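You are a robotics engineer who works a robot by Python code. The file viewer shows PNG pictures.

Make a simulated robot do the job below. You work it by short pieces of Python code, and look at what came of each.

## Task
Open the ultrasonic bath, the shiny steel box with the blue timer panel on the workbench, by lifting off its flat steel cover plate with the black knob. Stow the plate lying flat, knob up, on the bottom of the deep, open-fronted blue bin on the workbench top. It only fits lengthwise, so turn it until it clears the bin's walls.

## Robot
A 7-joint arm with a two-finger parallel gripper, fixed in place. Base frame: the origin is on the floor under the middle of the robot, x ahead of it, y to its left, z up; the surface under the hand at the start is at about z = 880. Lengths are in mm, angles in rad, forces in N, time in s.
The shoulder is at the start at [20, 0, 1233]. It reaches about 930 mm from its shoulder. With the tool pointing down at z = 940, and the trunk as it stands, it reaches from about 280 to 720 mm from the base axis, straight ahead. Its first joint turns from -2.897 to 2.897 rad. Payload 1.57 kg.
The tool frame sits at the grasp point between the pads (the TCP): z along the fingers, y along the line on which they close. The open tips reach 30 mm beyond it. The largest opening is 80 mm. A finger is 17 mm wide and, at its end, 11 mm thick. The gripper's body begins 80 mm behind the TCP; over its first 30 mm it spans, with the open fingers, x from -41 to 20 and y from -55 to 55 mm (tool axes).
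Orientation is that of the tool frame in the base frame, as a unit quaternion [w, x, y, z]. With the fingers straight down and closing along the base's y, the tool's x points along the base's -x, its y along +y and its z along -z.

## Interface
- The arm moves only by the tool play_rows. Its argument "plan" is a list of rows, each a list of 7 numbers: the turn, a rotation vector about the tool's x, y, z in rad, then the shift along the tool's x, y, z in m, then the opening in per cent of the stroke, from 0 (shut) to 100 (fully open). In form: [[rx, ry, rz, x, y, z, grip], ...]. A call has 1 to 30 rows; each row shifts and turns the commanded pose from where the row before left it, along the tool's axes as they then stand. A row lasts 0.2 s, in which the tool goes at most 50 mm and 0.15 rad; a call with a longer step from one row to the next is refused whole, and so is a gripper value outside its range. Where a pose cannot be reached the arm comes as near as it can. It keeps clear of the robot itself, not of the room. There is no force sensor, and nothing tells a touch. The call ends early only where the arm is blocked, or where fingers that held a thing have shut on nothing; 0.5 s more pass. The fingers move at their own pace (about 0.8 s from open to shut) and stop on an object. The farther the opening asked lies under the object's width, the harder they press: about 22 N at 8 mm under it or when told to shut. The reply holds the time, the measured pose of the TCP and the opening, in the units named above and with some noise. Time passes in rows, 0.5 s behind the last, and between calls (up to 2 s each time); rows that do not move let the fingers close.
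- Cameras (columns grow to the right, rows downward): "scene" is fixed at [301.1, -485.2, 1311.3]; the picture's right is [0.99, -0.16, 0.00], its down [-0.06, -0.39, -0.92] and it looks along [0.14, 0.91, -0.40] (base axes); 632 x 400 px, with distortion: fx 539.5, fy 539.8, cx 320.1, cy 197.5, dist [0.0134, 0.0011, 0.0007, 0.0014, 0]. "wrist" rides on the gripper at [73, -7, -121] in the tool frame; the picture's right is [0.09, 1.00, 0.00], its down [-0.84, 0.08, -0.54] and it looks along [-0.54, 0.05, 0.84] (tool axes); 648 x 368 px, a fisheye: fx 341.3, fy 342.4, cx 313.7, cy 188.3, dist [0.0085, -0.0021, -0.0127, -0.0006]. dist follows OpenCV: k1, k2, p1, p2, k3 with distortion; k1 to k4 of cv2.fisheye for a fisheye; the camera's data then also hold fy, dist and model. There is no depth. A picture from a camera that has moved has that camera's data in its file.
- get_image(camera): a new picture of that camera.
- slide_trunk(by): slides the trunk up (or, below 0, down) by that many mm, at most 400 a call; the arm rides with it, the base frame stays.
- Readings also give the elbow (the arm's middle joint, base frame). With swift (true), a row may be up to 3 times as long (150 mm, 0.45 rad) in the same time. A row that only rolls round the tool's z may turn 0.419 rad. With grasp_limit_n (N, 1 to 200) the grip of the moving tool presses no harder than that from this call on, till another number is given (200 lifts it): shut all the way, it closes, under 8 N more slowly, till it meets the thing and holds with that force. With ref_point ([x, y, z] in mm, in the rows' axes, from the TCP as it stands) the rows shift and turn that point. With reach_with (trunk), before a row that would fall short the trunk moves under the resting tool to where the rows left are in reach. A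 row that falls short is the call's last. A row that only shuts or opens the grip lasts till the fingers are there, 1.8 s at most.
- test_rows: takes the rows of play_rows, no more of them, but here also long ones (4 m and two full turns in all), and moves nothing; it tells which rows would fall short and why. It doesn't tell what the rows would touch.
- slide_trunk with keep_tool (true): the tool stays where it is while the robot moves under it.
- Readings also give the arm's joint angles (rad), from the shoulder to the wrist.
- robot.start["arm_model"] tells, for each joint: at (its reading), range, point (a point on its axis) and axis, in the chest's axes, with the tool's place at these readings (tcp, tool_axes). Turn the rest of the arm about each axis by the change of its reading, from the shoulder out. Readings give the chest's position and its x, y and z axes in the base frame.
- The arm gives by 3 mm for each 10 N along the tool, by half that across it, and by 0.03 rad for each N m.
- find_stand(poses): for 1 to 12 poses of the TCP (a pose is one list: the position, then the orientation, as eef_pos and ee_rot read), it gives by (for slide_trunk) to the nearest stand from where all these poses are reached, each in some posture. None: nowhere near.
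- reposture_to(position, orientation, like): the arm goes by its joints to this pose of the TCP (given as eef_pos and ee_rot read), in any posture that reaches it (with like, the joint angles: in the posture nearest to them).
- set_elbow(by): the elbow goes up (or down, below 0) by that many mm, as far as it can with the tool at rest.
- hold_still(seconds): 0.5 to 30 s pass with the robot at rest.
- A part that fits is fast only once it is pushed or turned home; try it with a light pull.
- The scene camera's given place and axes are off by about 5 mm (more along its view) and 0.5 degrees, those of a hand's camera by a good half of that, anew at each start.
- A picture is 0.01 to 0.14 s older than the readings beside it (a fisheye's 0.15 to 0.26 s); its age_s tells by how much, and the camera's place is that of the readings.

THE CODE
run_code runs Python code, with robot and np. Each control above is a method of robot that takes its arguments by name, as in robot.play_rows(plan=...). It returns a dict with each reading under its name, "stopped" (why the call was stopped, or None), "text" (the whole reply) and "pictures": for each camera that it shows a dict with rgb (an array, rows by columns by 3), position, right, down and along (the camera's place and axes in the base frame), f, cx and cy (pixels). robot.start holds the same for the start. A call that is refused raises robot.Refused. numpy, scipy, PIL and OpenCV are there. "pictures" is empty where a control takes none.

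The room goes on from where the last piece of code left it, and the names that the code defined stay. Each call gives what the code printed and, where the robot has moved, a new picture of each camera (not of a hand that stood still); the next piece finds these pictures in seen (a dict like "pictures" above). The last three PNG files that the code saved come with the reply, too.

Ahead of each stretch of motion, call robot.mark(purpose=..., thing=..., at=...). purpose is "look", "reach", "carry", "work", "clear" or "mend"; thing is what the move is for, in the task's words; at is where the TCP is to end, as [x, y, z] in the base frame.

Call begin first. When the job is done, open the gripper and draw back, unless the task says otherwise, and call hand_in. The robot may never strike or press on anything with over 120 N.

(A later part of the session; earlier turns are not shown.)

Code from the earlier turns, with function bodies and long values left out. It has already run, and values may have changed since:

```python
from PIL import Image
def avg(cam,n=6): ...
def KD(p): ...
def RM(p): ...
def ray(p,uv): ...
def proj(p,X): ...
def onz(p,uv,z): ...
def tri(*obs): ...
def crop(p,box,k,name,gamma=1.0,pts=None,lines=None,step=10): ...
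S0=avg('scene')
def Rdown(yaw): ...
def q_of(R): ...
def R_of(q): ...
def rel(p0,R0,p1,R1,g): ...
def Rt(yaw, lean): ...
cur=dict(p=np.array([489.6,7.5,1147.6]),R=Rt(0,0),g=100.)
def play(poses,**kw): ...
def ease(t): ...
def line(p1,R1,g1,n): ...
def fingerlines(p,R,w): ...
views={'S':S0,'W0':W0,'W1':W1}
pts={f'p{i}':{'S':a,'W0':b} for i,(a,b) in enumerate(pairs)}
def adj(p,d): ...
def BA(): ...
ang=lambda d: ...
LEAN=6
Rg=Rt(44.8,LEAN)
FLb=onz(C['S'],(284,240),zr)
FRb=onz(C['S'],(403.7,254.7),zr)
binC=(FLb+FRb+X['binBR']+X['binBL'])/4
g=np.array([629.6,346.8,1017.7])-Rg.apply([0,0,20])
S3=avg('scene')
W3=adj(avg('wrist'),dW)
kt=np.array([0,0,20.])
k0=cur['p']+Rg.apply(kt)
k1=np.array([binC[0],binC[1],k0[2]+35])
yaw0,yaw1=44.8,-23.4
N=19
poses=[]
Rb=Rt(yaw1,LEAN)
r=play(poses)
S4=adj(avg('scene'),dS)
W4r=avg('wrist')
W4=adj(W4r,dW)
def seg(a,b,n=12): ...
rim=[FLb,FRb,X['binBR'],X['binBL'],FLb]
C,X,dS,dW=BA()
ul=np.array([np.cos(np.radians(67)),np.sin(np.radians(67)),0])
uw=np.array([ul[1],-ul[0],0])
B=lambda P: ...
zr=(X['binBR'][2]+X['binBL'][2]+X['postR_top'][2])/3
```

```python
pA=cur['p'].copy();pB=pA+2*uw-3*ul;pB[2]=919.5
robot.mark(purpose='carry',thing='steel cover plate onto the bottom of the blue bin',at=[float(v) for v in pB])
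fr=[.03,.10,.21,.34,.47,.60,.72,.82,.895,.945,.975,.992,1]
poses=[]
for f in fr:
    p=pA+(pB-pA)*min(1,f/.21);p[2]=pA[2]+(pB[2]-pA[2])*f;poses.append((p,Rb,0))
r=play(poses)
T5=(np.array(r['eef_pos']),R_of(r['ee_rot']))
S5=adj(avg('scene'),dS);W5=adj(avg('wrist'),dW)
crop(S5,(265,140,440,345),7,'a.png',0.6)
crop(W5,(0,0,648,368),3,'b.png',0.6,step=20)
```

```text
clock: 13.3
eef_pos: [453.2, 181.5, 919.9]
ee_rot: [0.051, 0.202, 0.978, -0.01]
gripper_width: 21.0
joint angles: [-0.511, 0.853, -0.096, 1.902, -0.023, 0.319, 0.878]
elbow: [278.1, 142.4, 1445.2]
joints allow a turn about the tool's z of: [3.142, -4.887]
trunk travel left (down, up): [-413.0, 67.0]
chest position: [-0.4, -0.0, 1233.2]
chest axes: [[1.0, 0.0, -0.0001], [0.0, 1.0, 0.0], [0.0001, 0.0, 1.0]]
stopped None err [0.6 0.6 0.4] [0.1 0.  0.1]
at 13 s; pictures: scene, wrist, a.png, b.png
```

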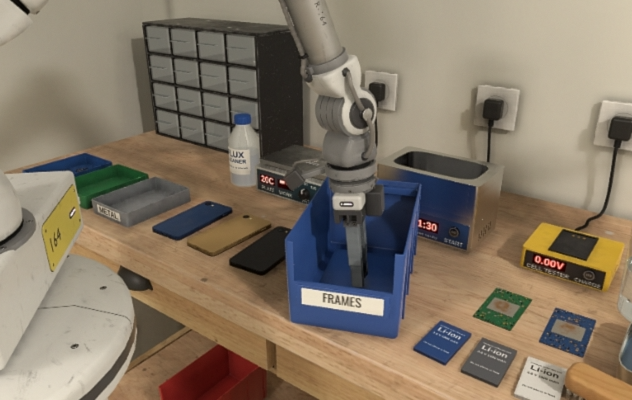

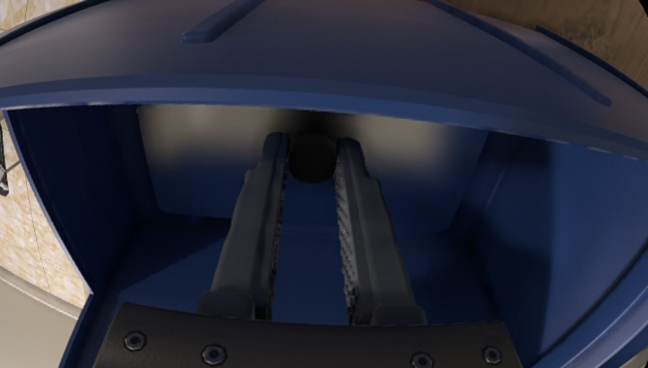

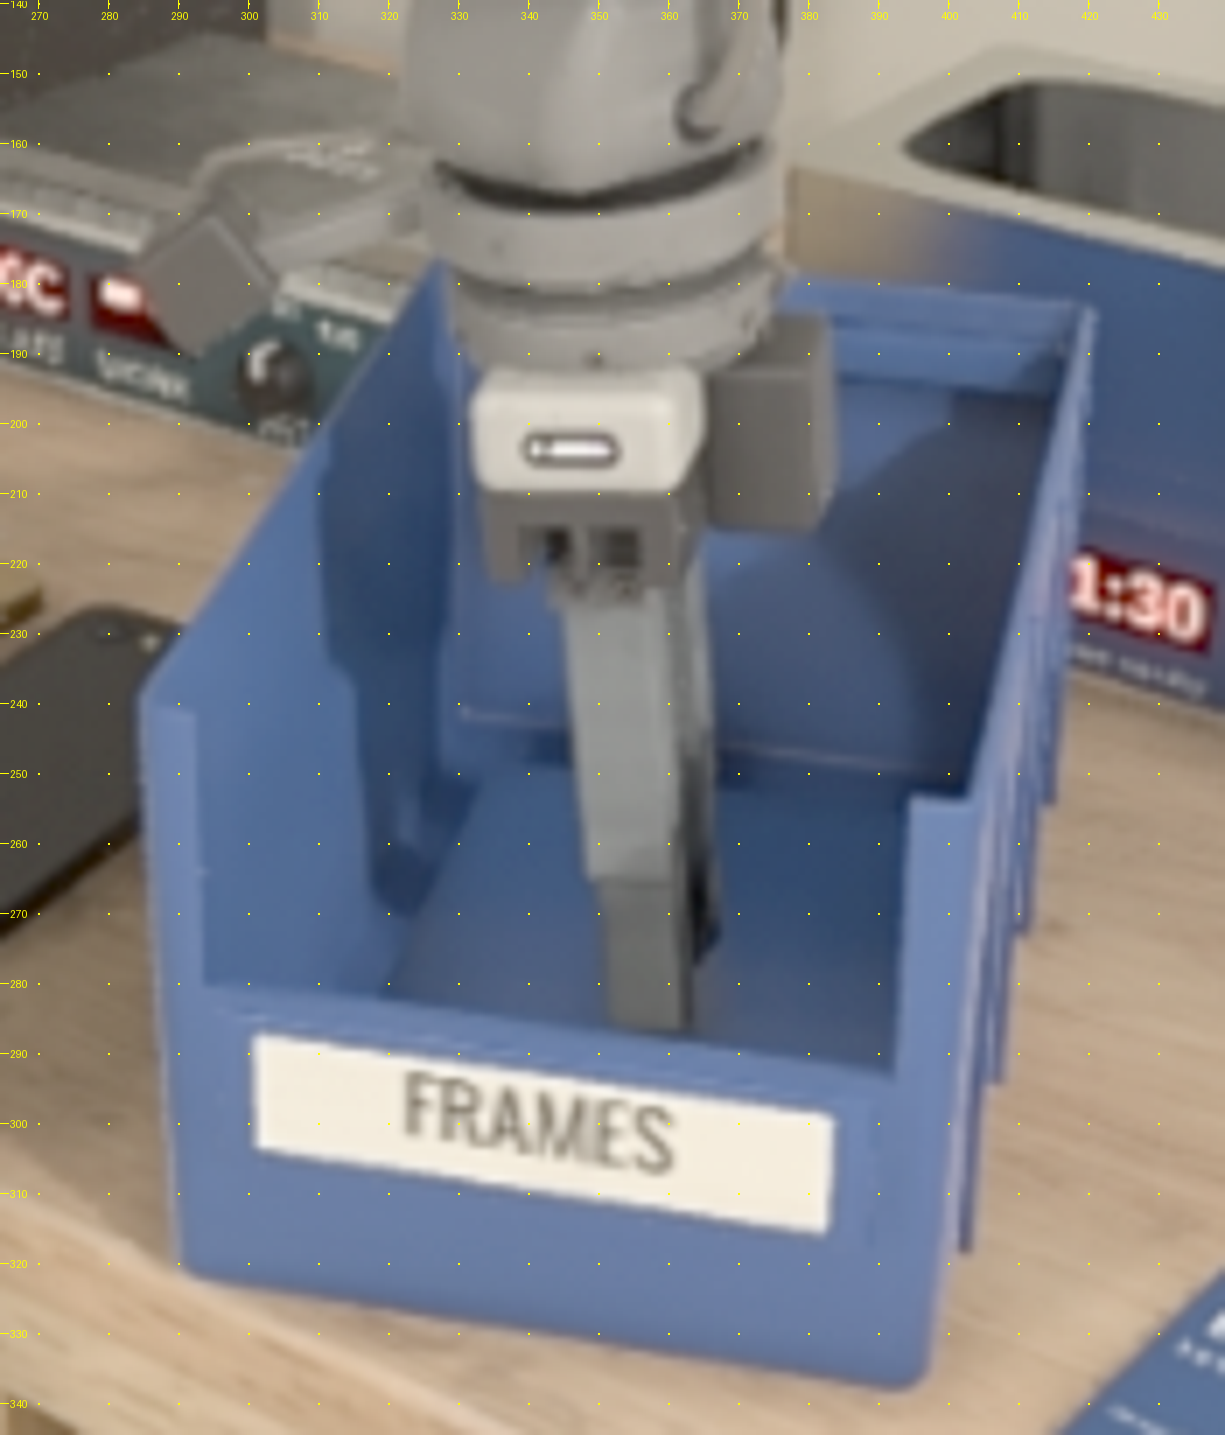

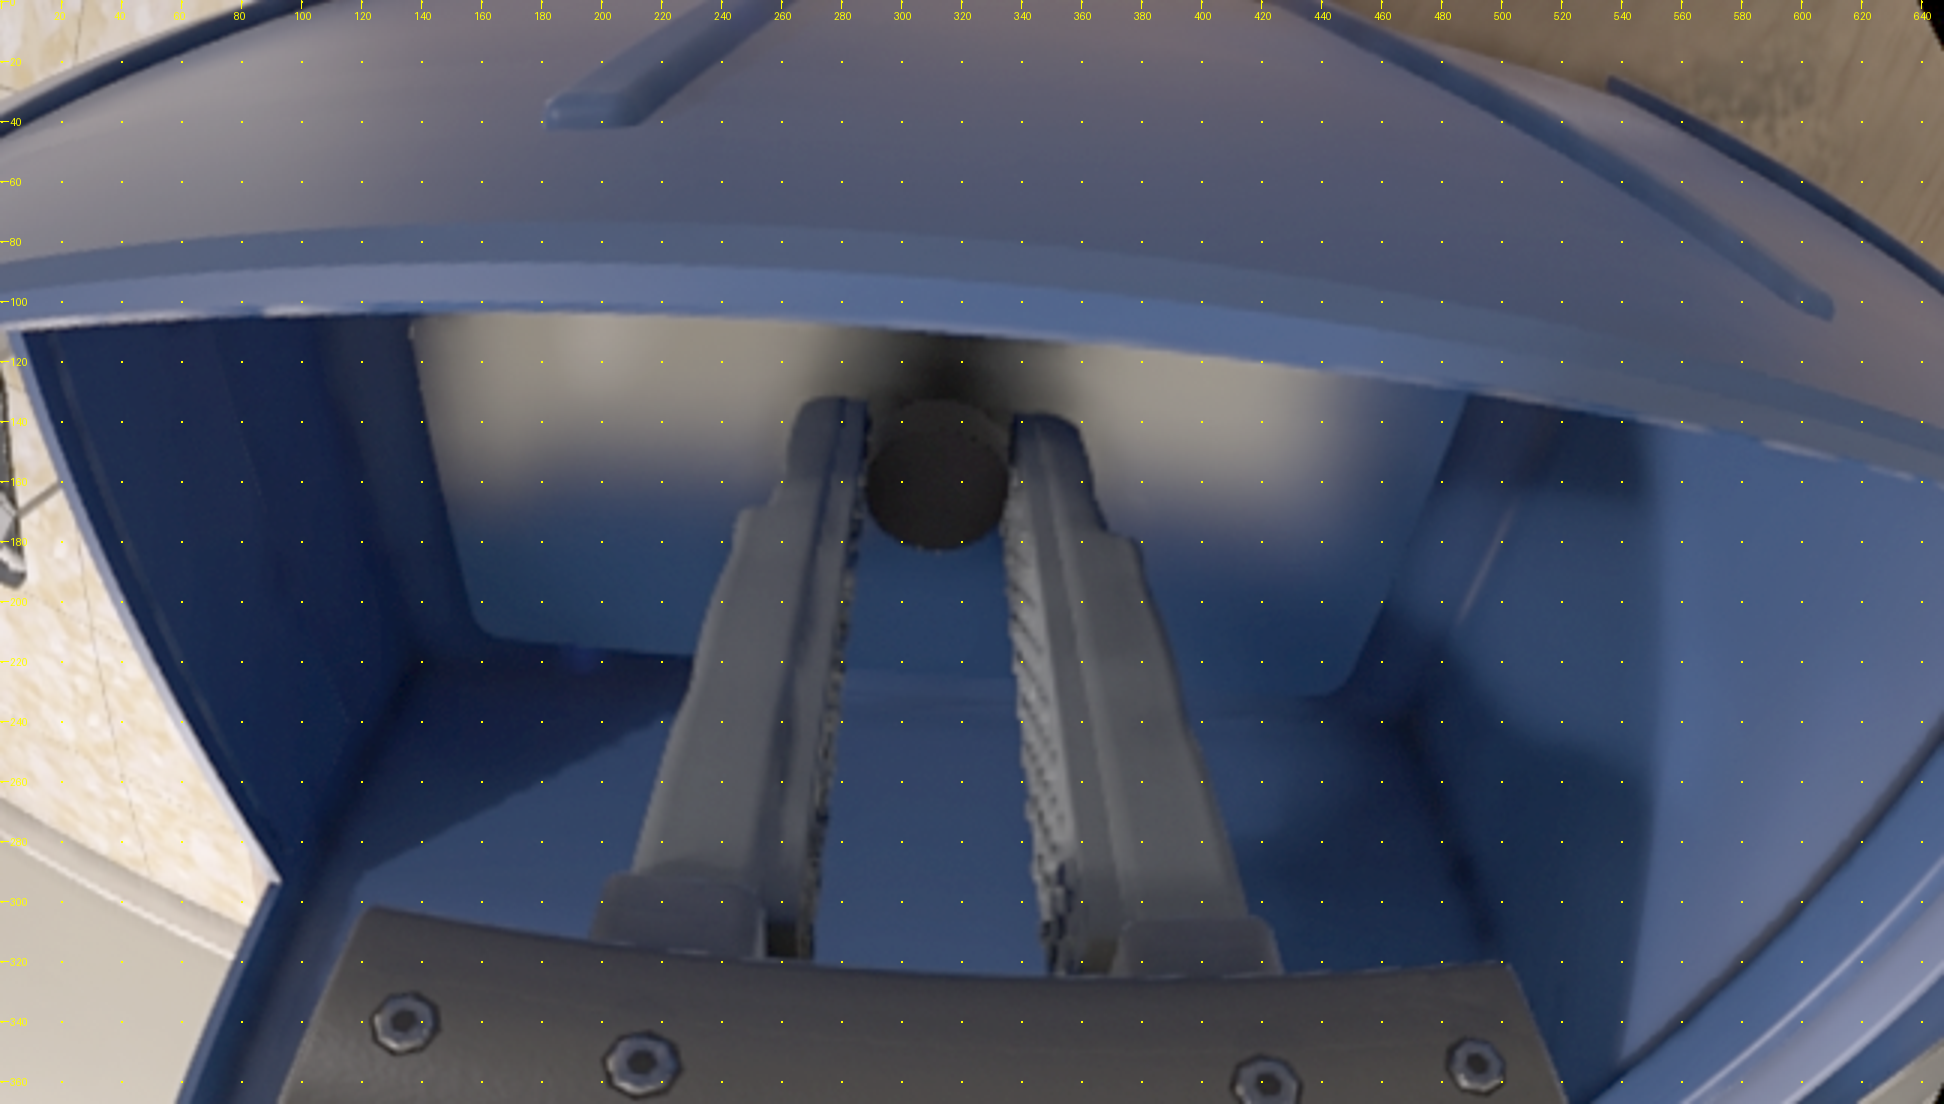

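```python
pC=cur['p']+[0,0,-3]
robot.mark(purpose='carry',thing='steel cover plate onto the bottom of the blue bin',at=[float(v) for v in pC])
r=play(line(pC,Rb,0,2))
W6=adj(avg('wrist'),dW)
crop(W6,(100,90,540,260),4,'b.png',0.5,step=20)
crop(W5,(100,90,540,260),4,'a.png',0.5,step=20)
print(W6['position']-W5['position'])
```

```text
clock: 13.8
eef_pos: [453.3, 181.3, 918.7]
ee_rot: [0.051, 0.202, 0.978, -0.01]
gripper_width: 21.0
joint angles: [-0.511, 0.855, -0.096, 1.901, -0.023, 0.319, 0.878]
elbow: [278.1, 142.4, 1445.2]
joints allow a turn about the tool's z of: [3.142, -4.887]
trunk travel left (down, up): [-413.0, 67.0]
chest position: [-0.7, -0.1, 1233.3]
chest axes: [[1.0, 0.0, 0.0002], [0.0, 1.0, 0.0001], [-0.0002, -0.0001, 1.0]]
stopped None err [0.7 0.4 2.2] [0.1 0.  0.1]
[ 1.3  1.3 -1.2]
at 14 s; pictures: scene, wrist, b.png, a.png
```

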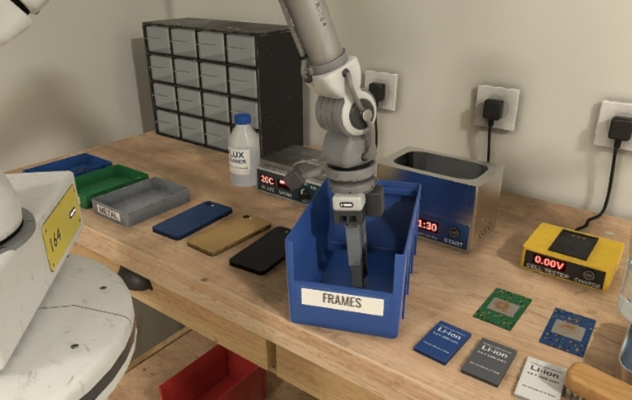

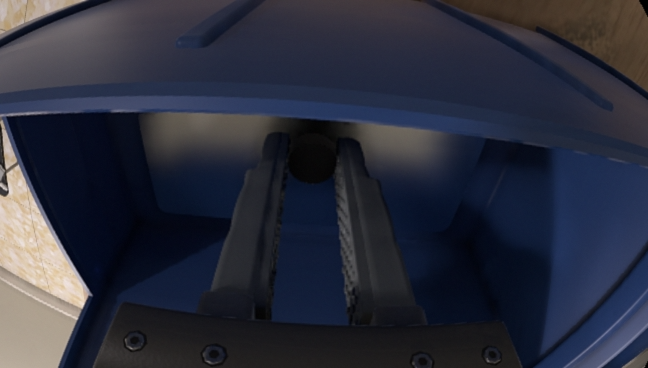

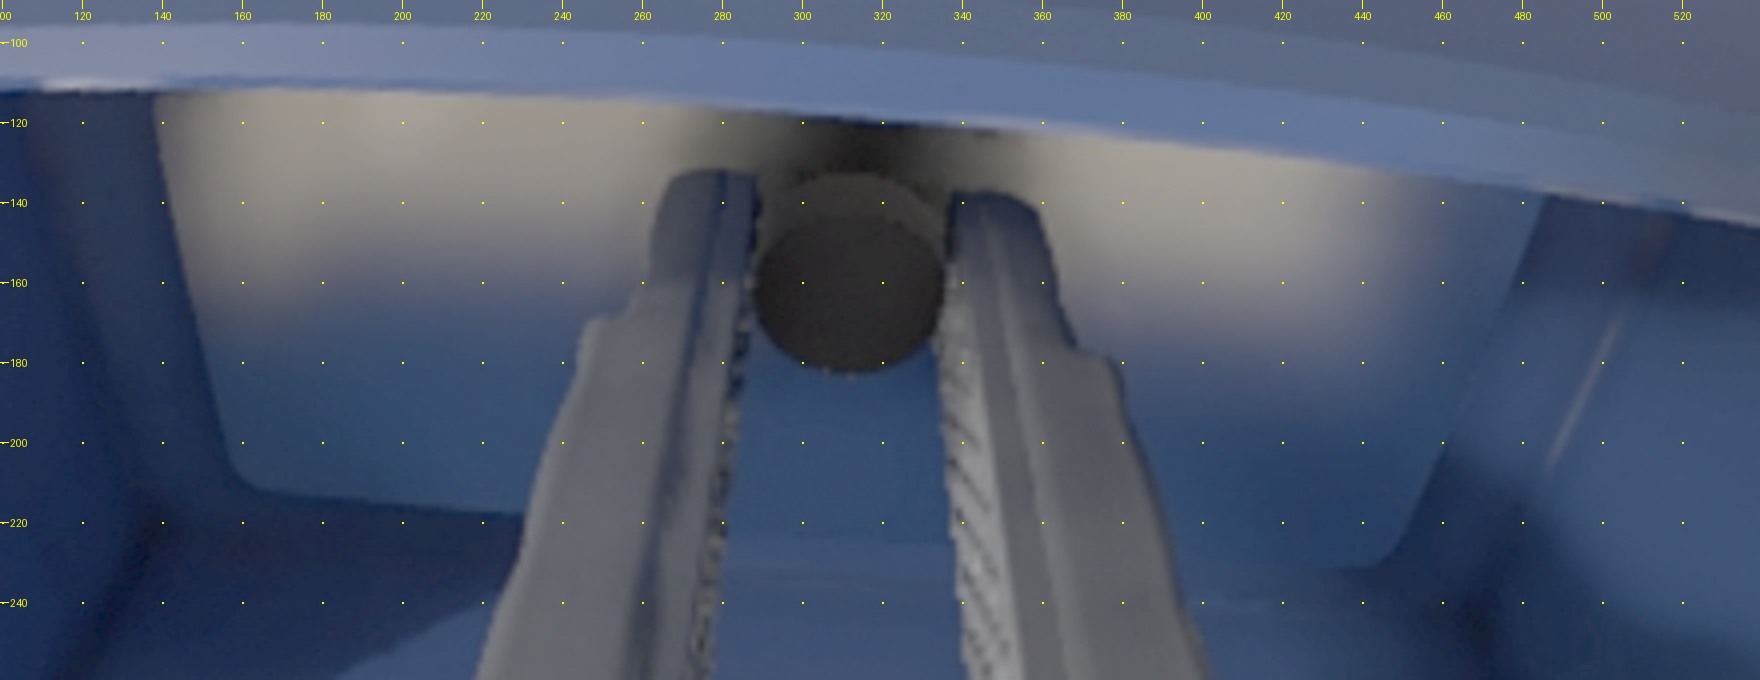

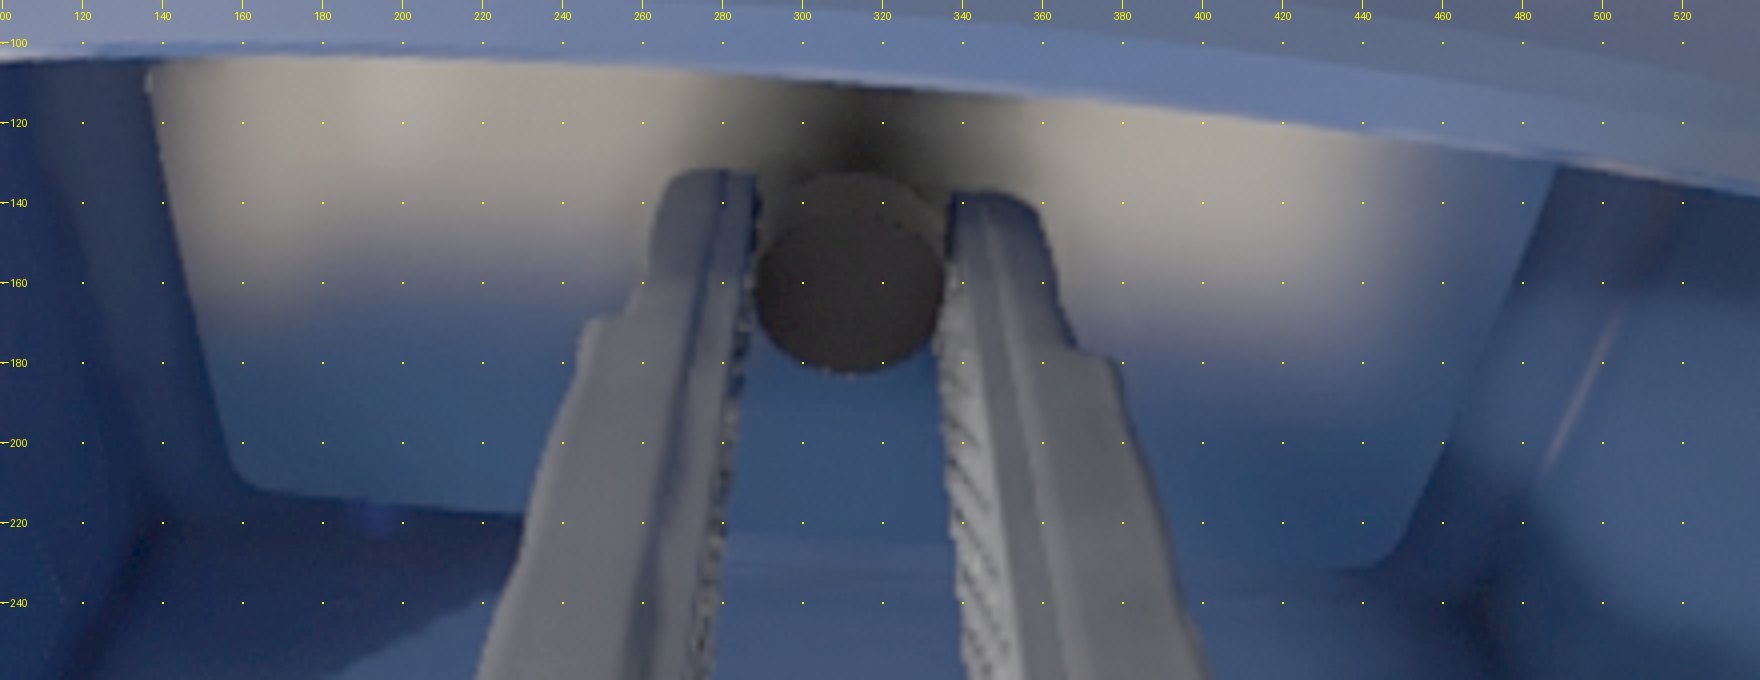

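```python
pD=cur['p'].copy();pD[2]=1120
robot.mark(purpose='clear',thing='steel cover plate in the blue bin',at=[float(v) for v in pD])
cur['g']=60
r=play([(cur['p'],Rb,60)]+line(pD,Rb,100,8))
S7=adj(avg('scene'),dS);W7=adj(avg('wrist'),dW)
crop(S7,(265,130,515,345),6,'a.png',0.6)
crop(W7,(130,0,510,220),5,'b.png',0.55,step=20)
d=np.abs(S7['rgb'].astype(int)-S0['rgb'].astype(int)).clip(0,85)*3
Image.fromarray(d.astype(np.uint8)).resize((1264,800)).save('c.png')
```

```text
clock: 16.4
eef_pos: [452.6, 182.4, 1120.2]
ee_rot: [0.054, 0.201, 0.978, -0.01]
gripper_width: 79.9
joint angles: [-0.536, 0.422, -0.124, 1.888, -0.038, 0.757, 0.857]
elbow: [171.7, 90.4, 1543.9]
joints allow a turn about the tool's z of: [2.967, -4.712]
trunk travel left (down, up): [-413.0, 67.0]
chest position: [-0.5, -0.0, 1233.2]
chest axes: [[1.0, 0.0, 0.0], [0.0, 1.0, 0.0], [0.0, 0.0, 1.0]]
stopped None err [0.  1.5 0.2] [-0.  -0.3  0.2]
at 16 s; pictures: scene, wrist, a.png, b.png, c.png
```

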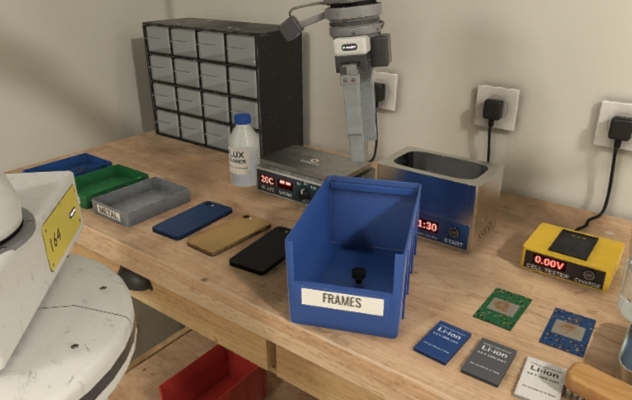

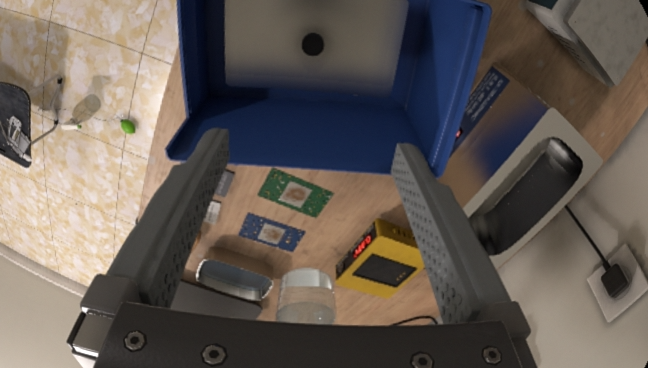

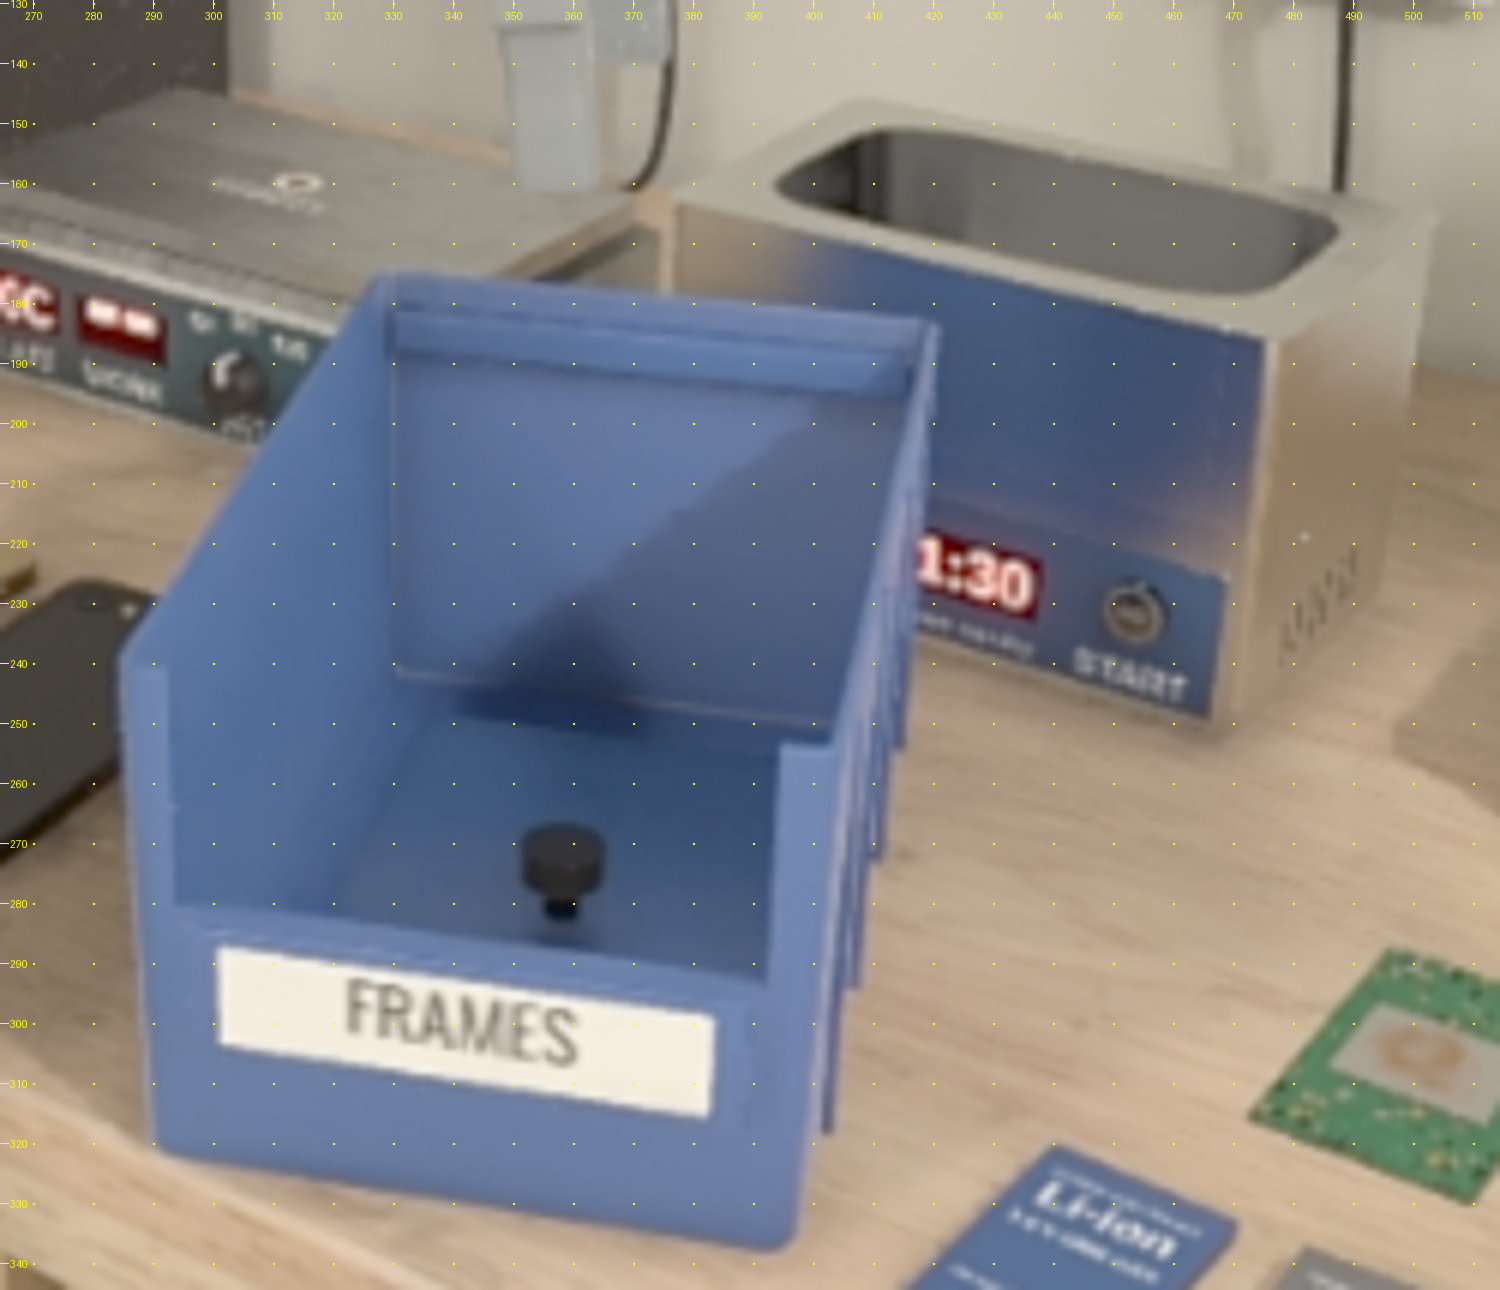

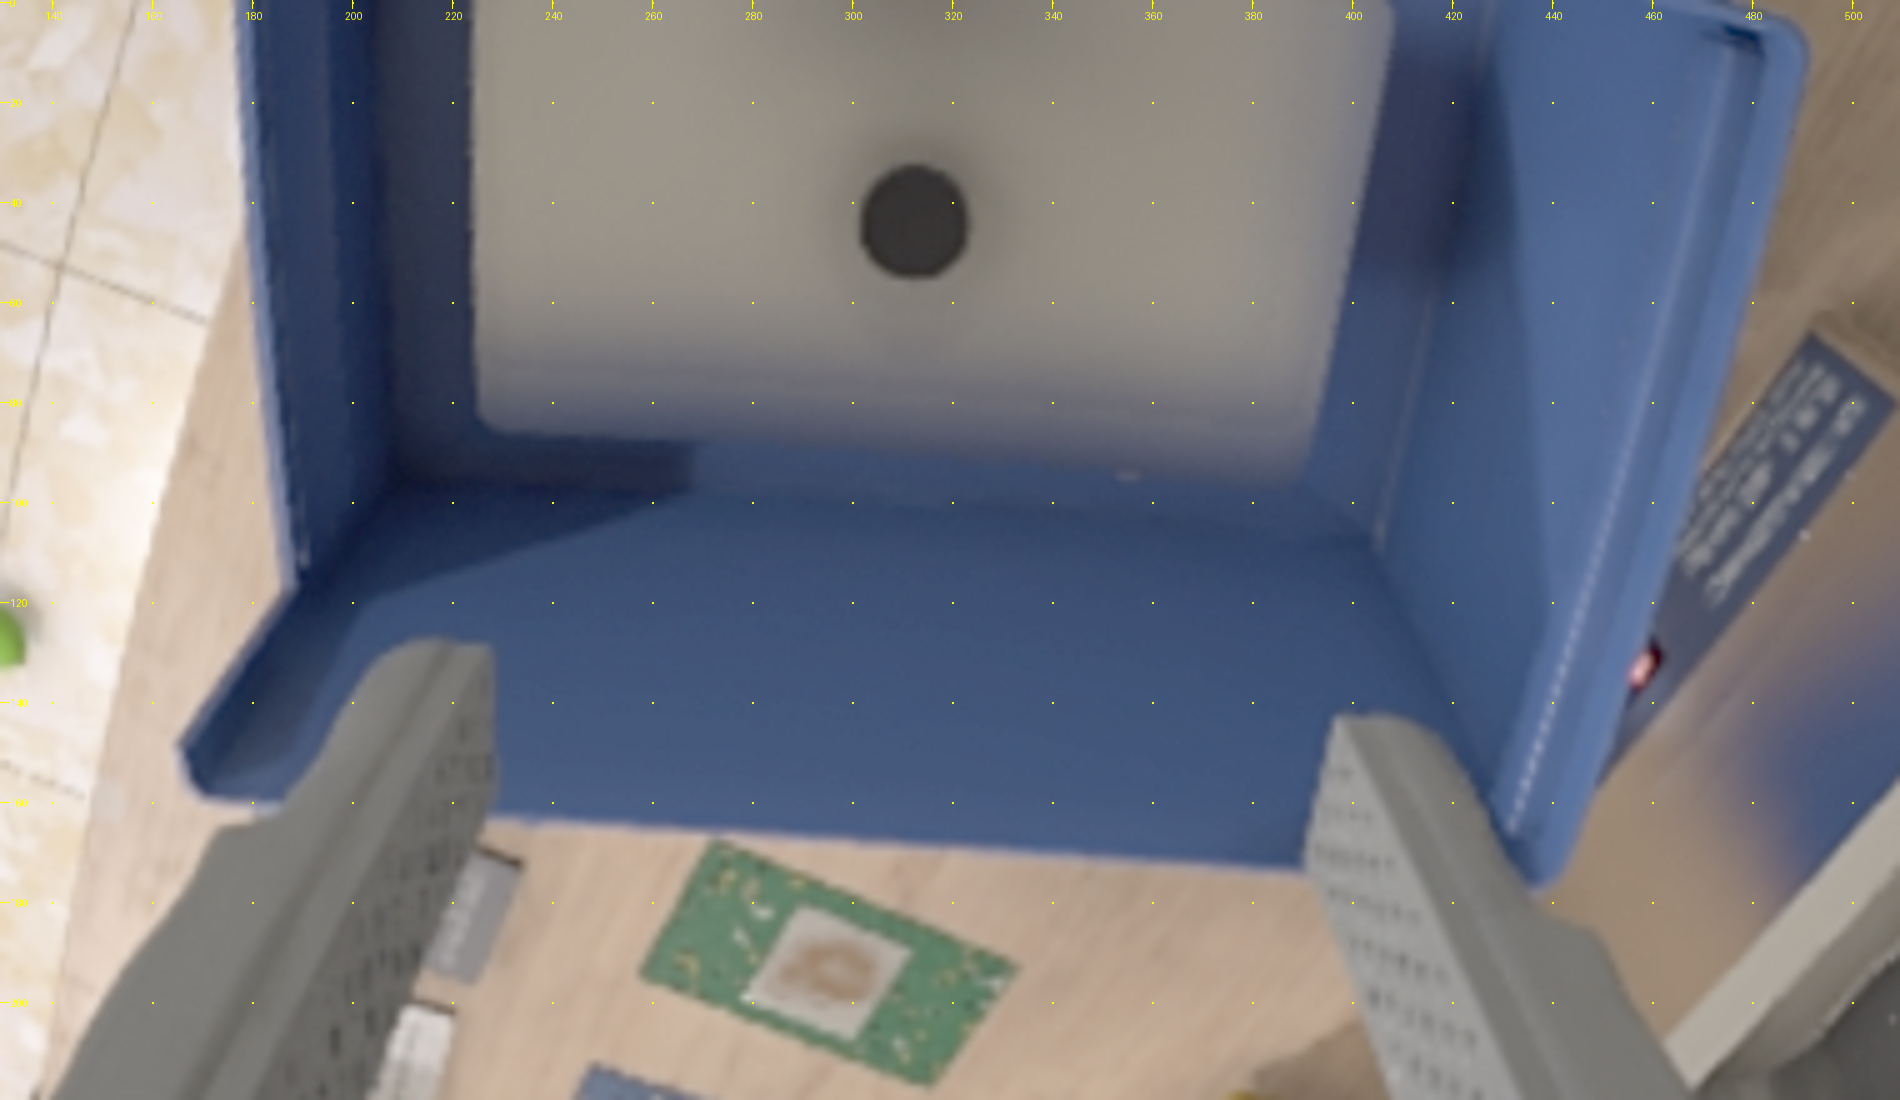

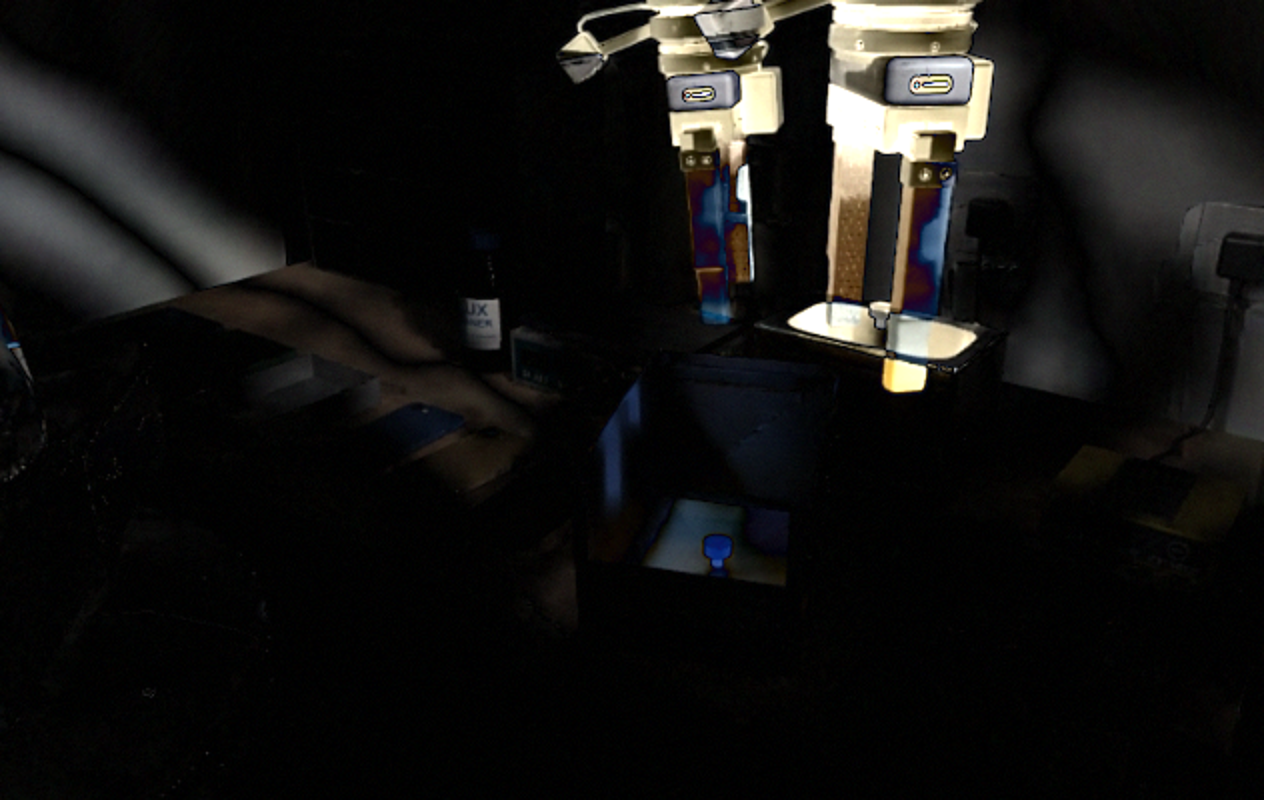

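Request:
hand_in()

```text
Handed in.
```

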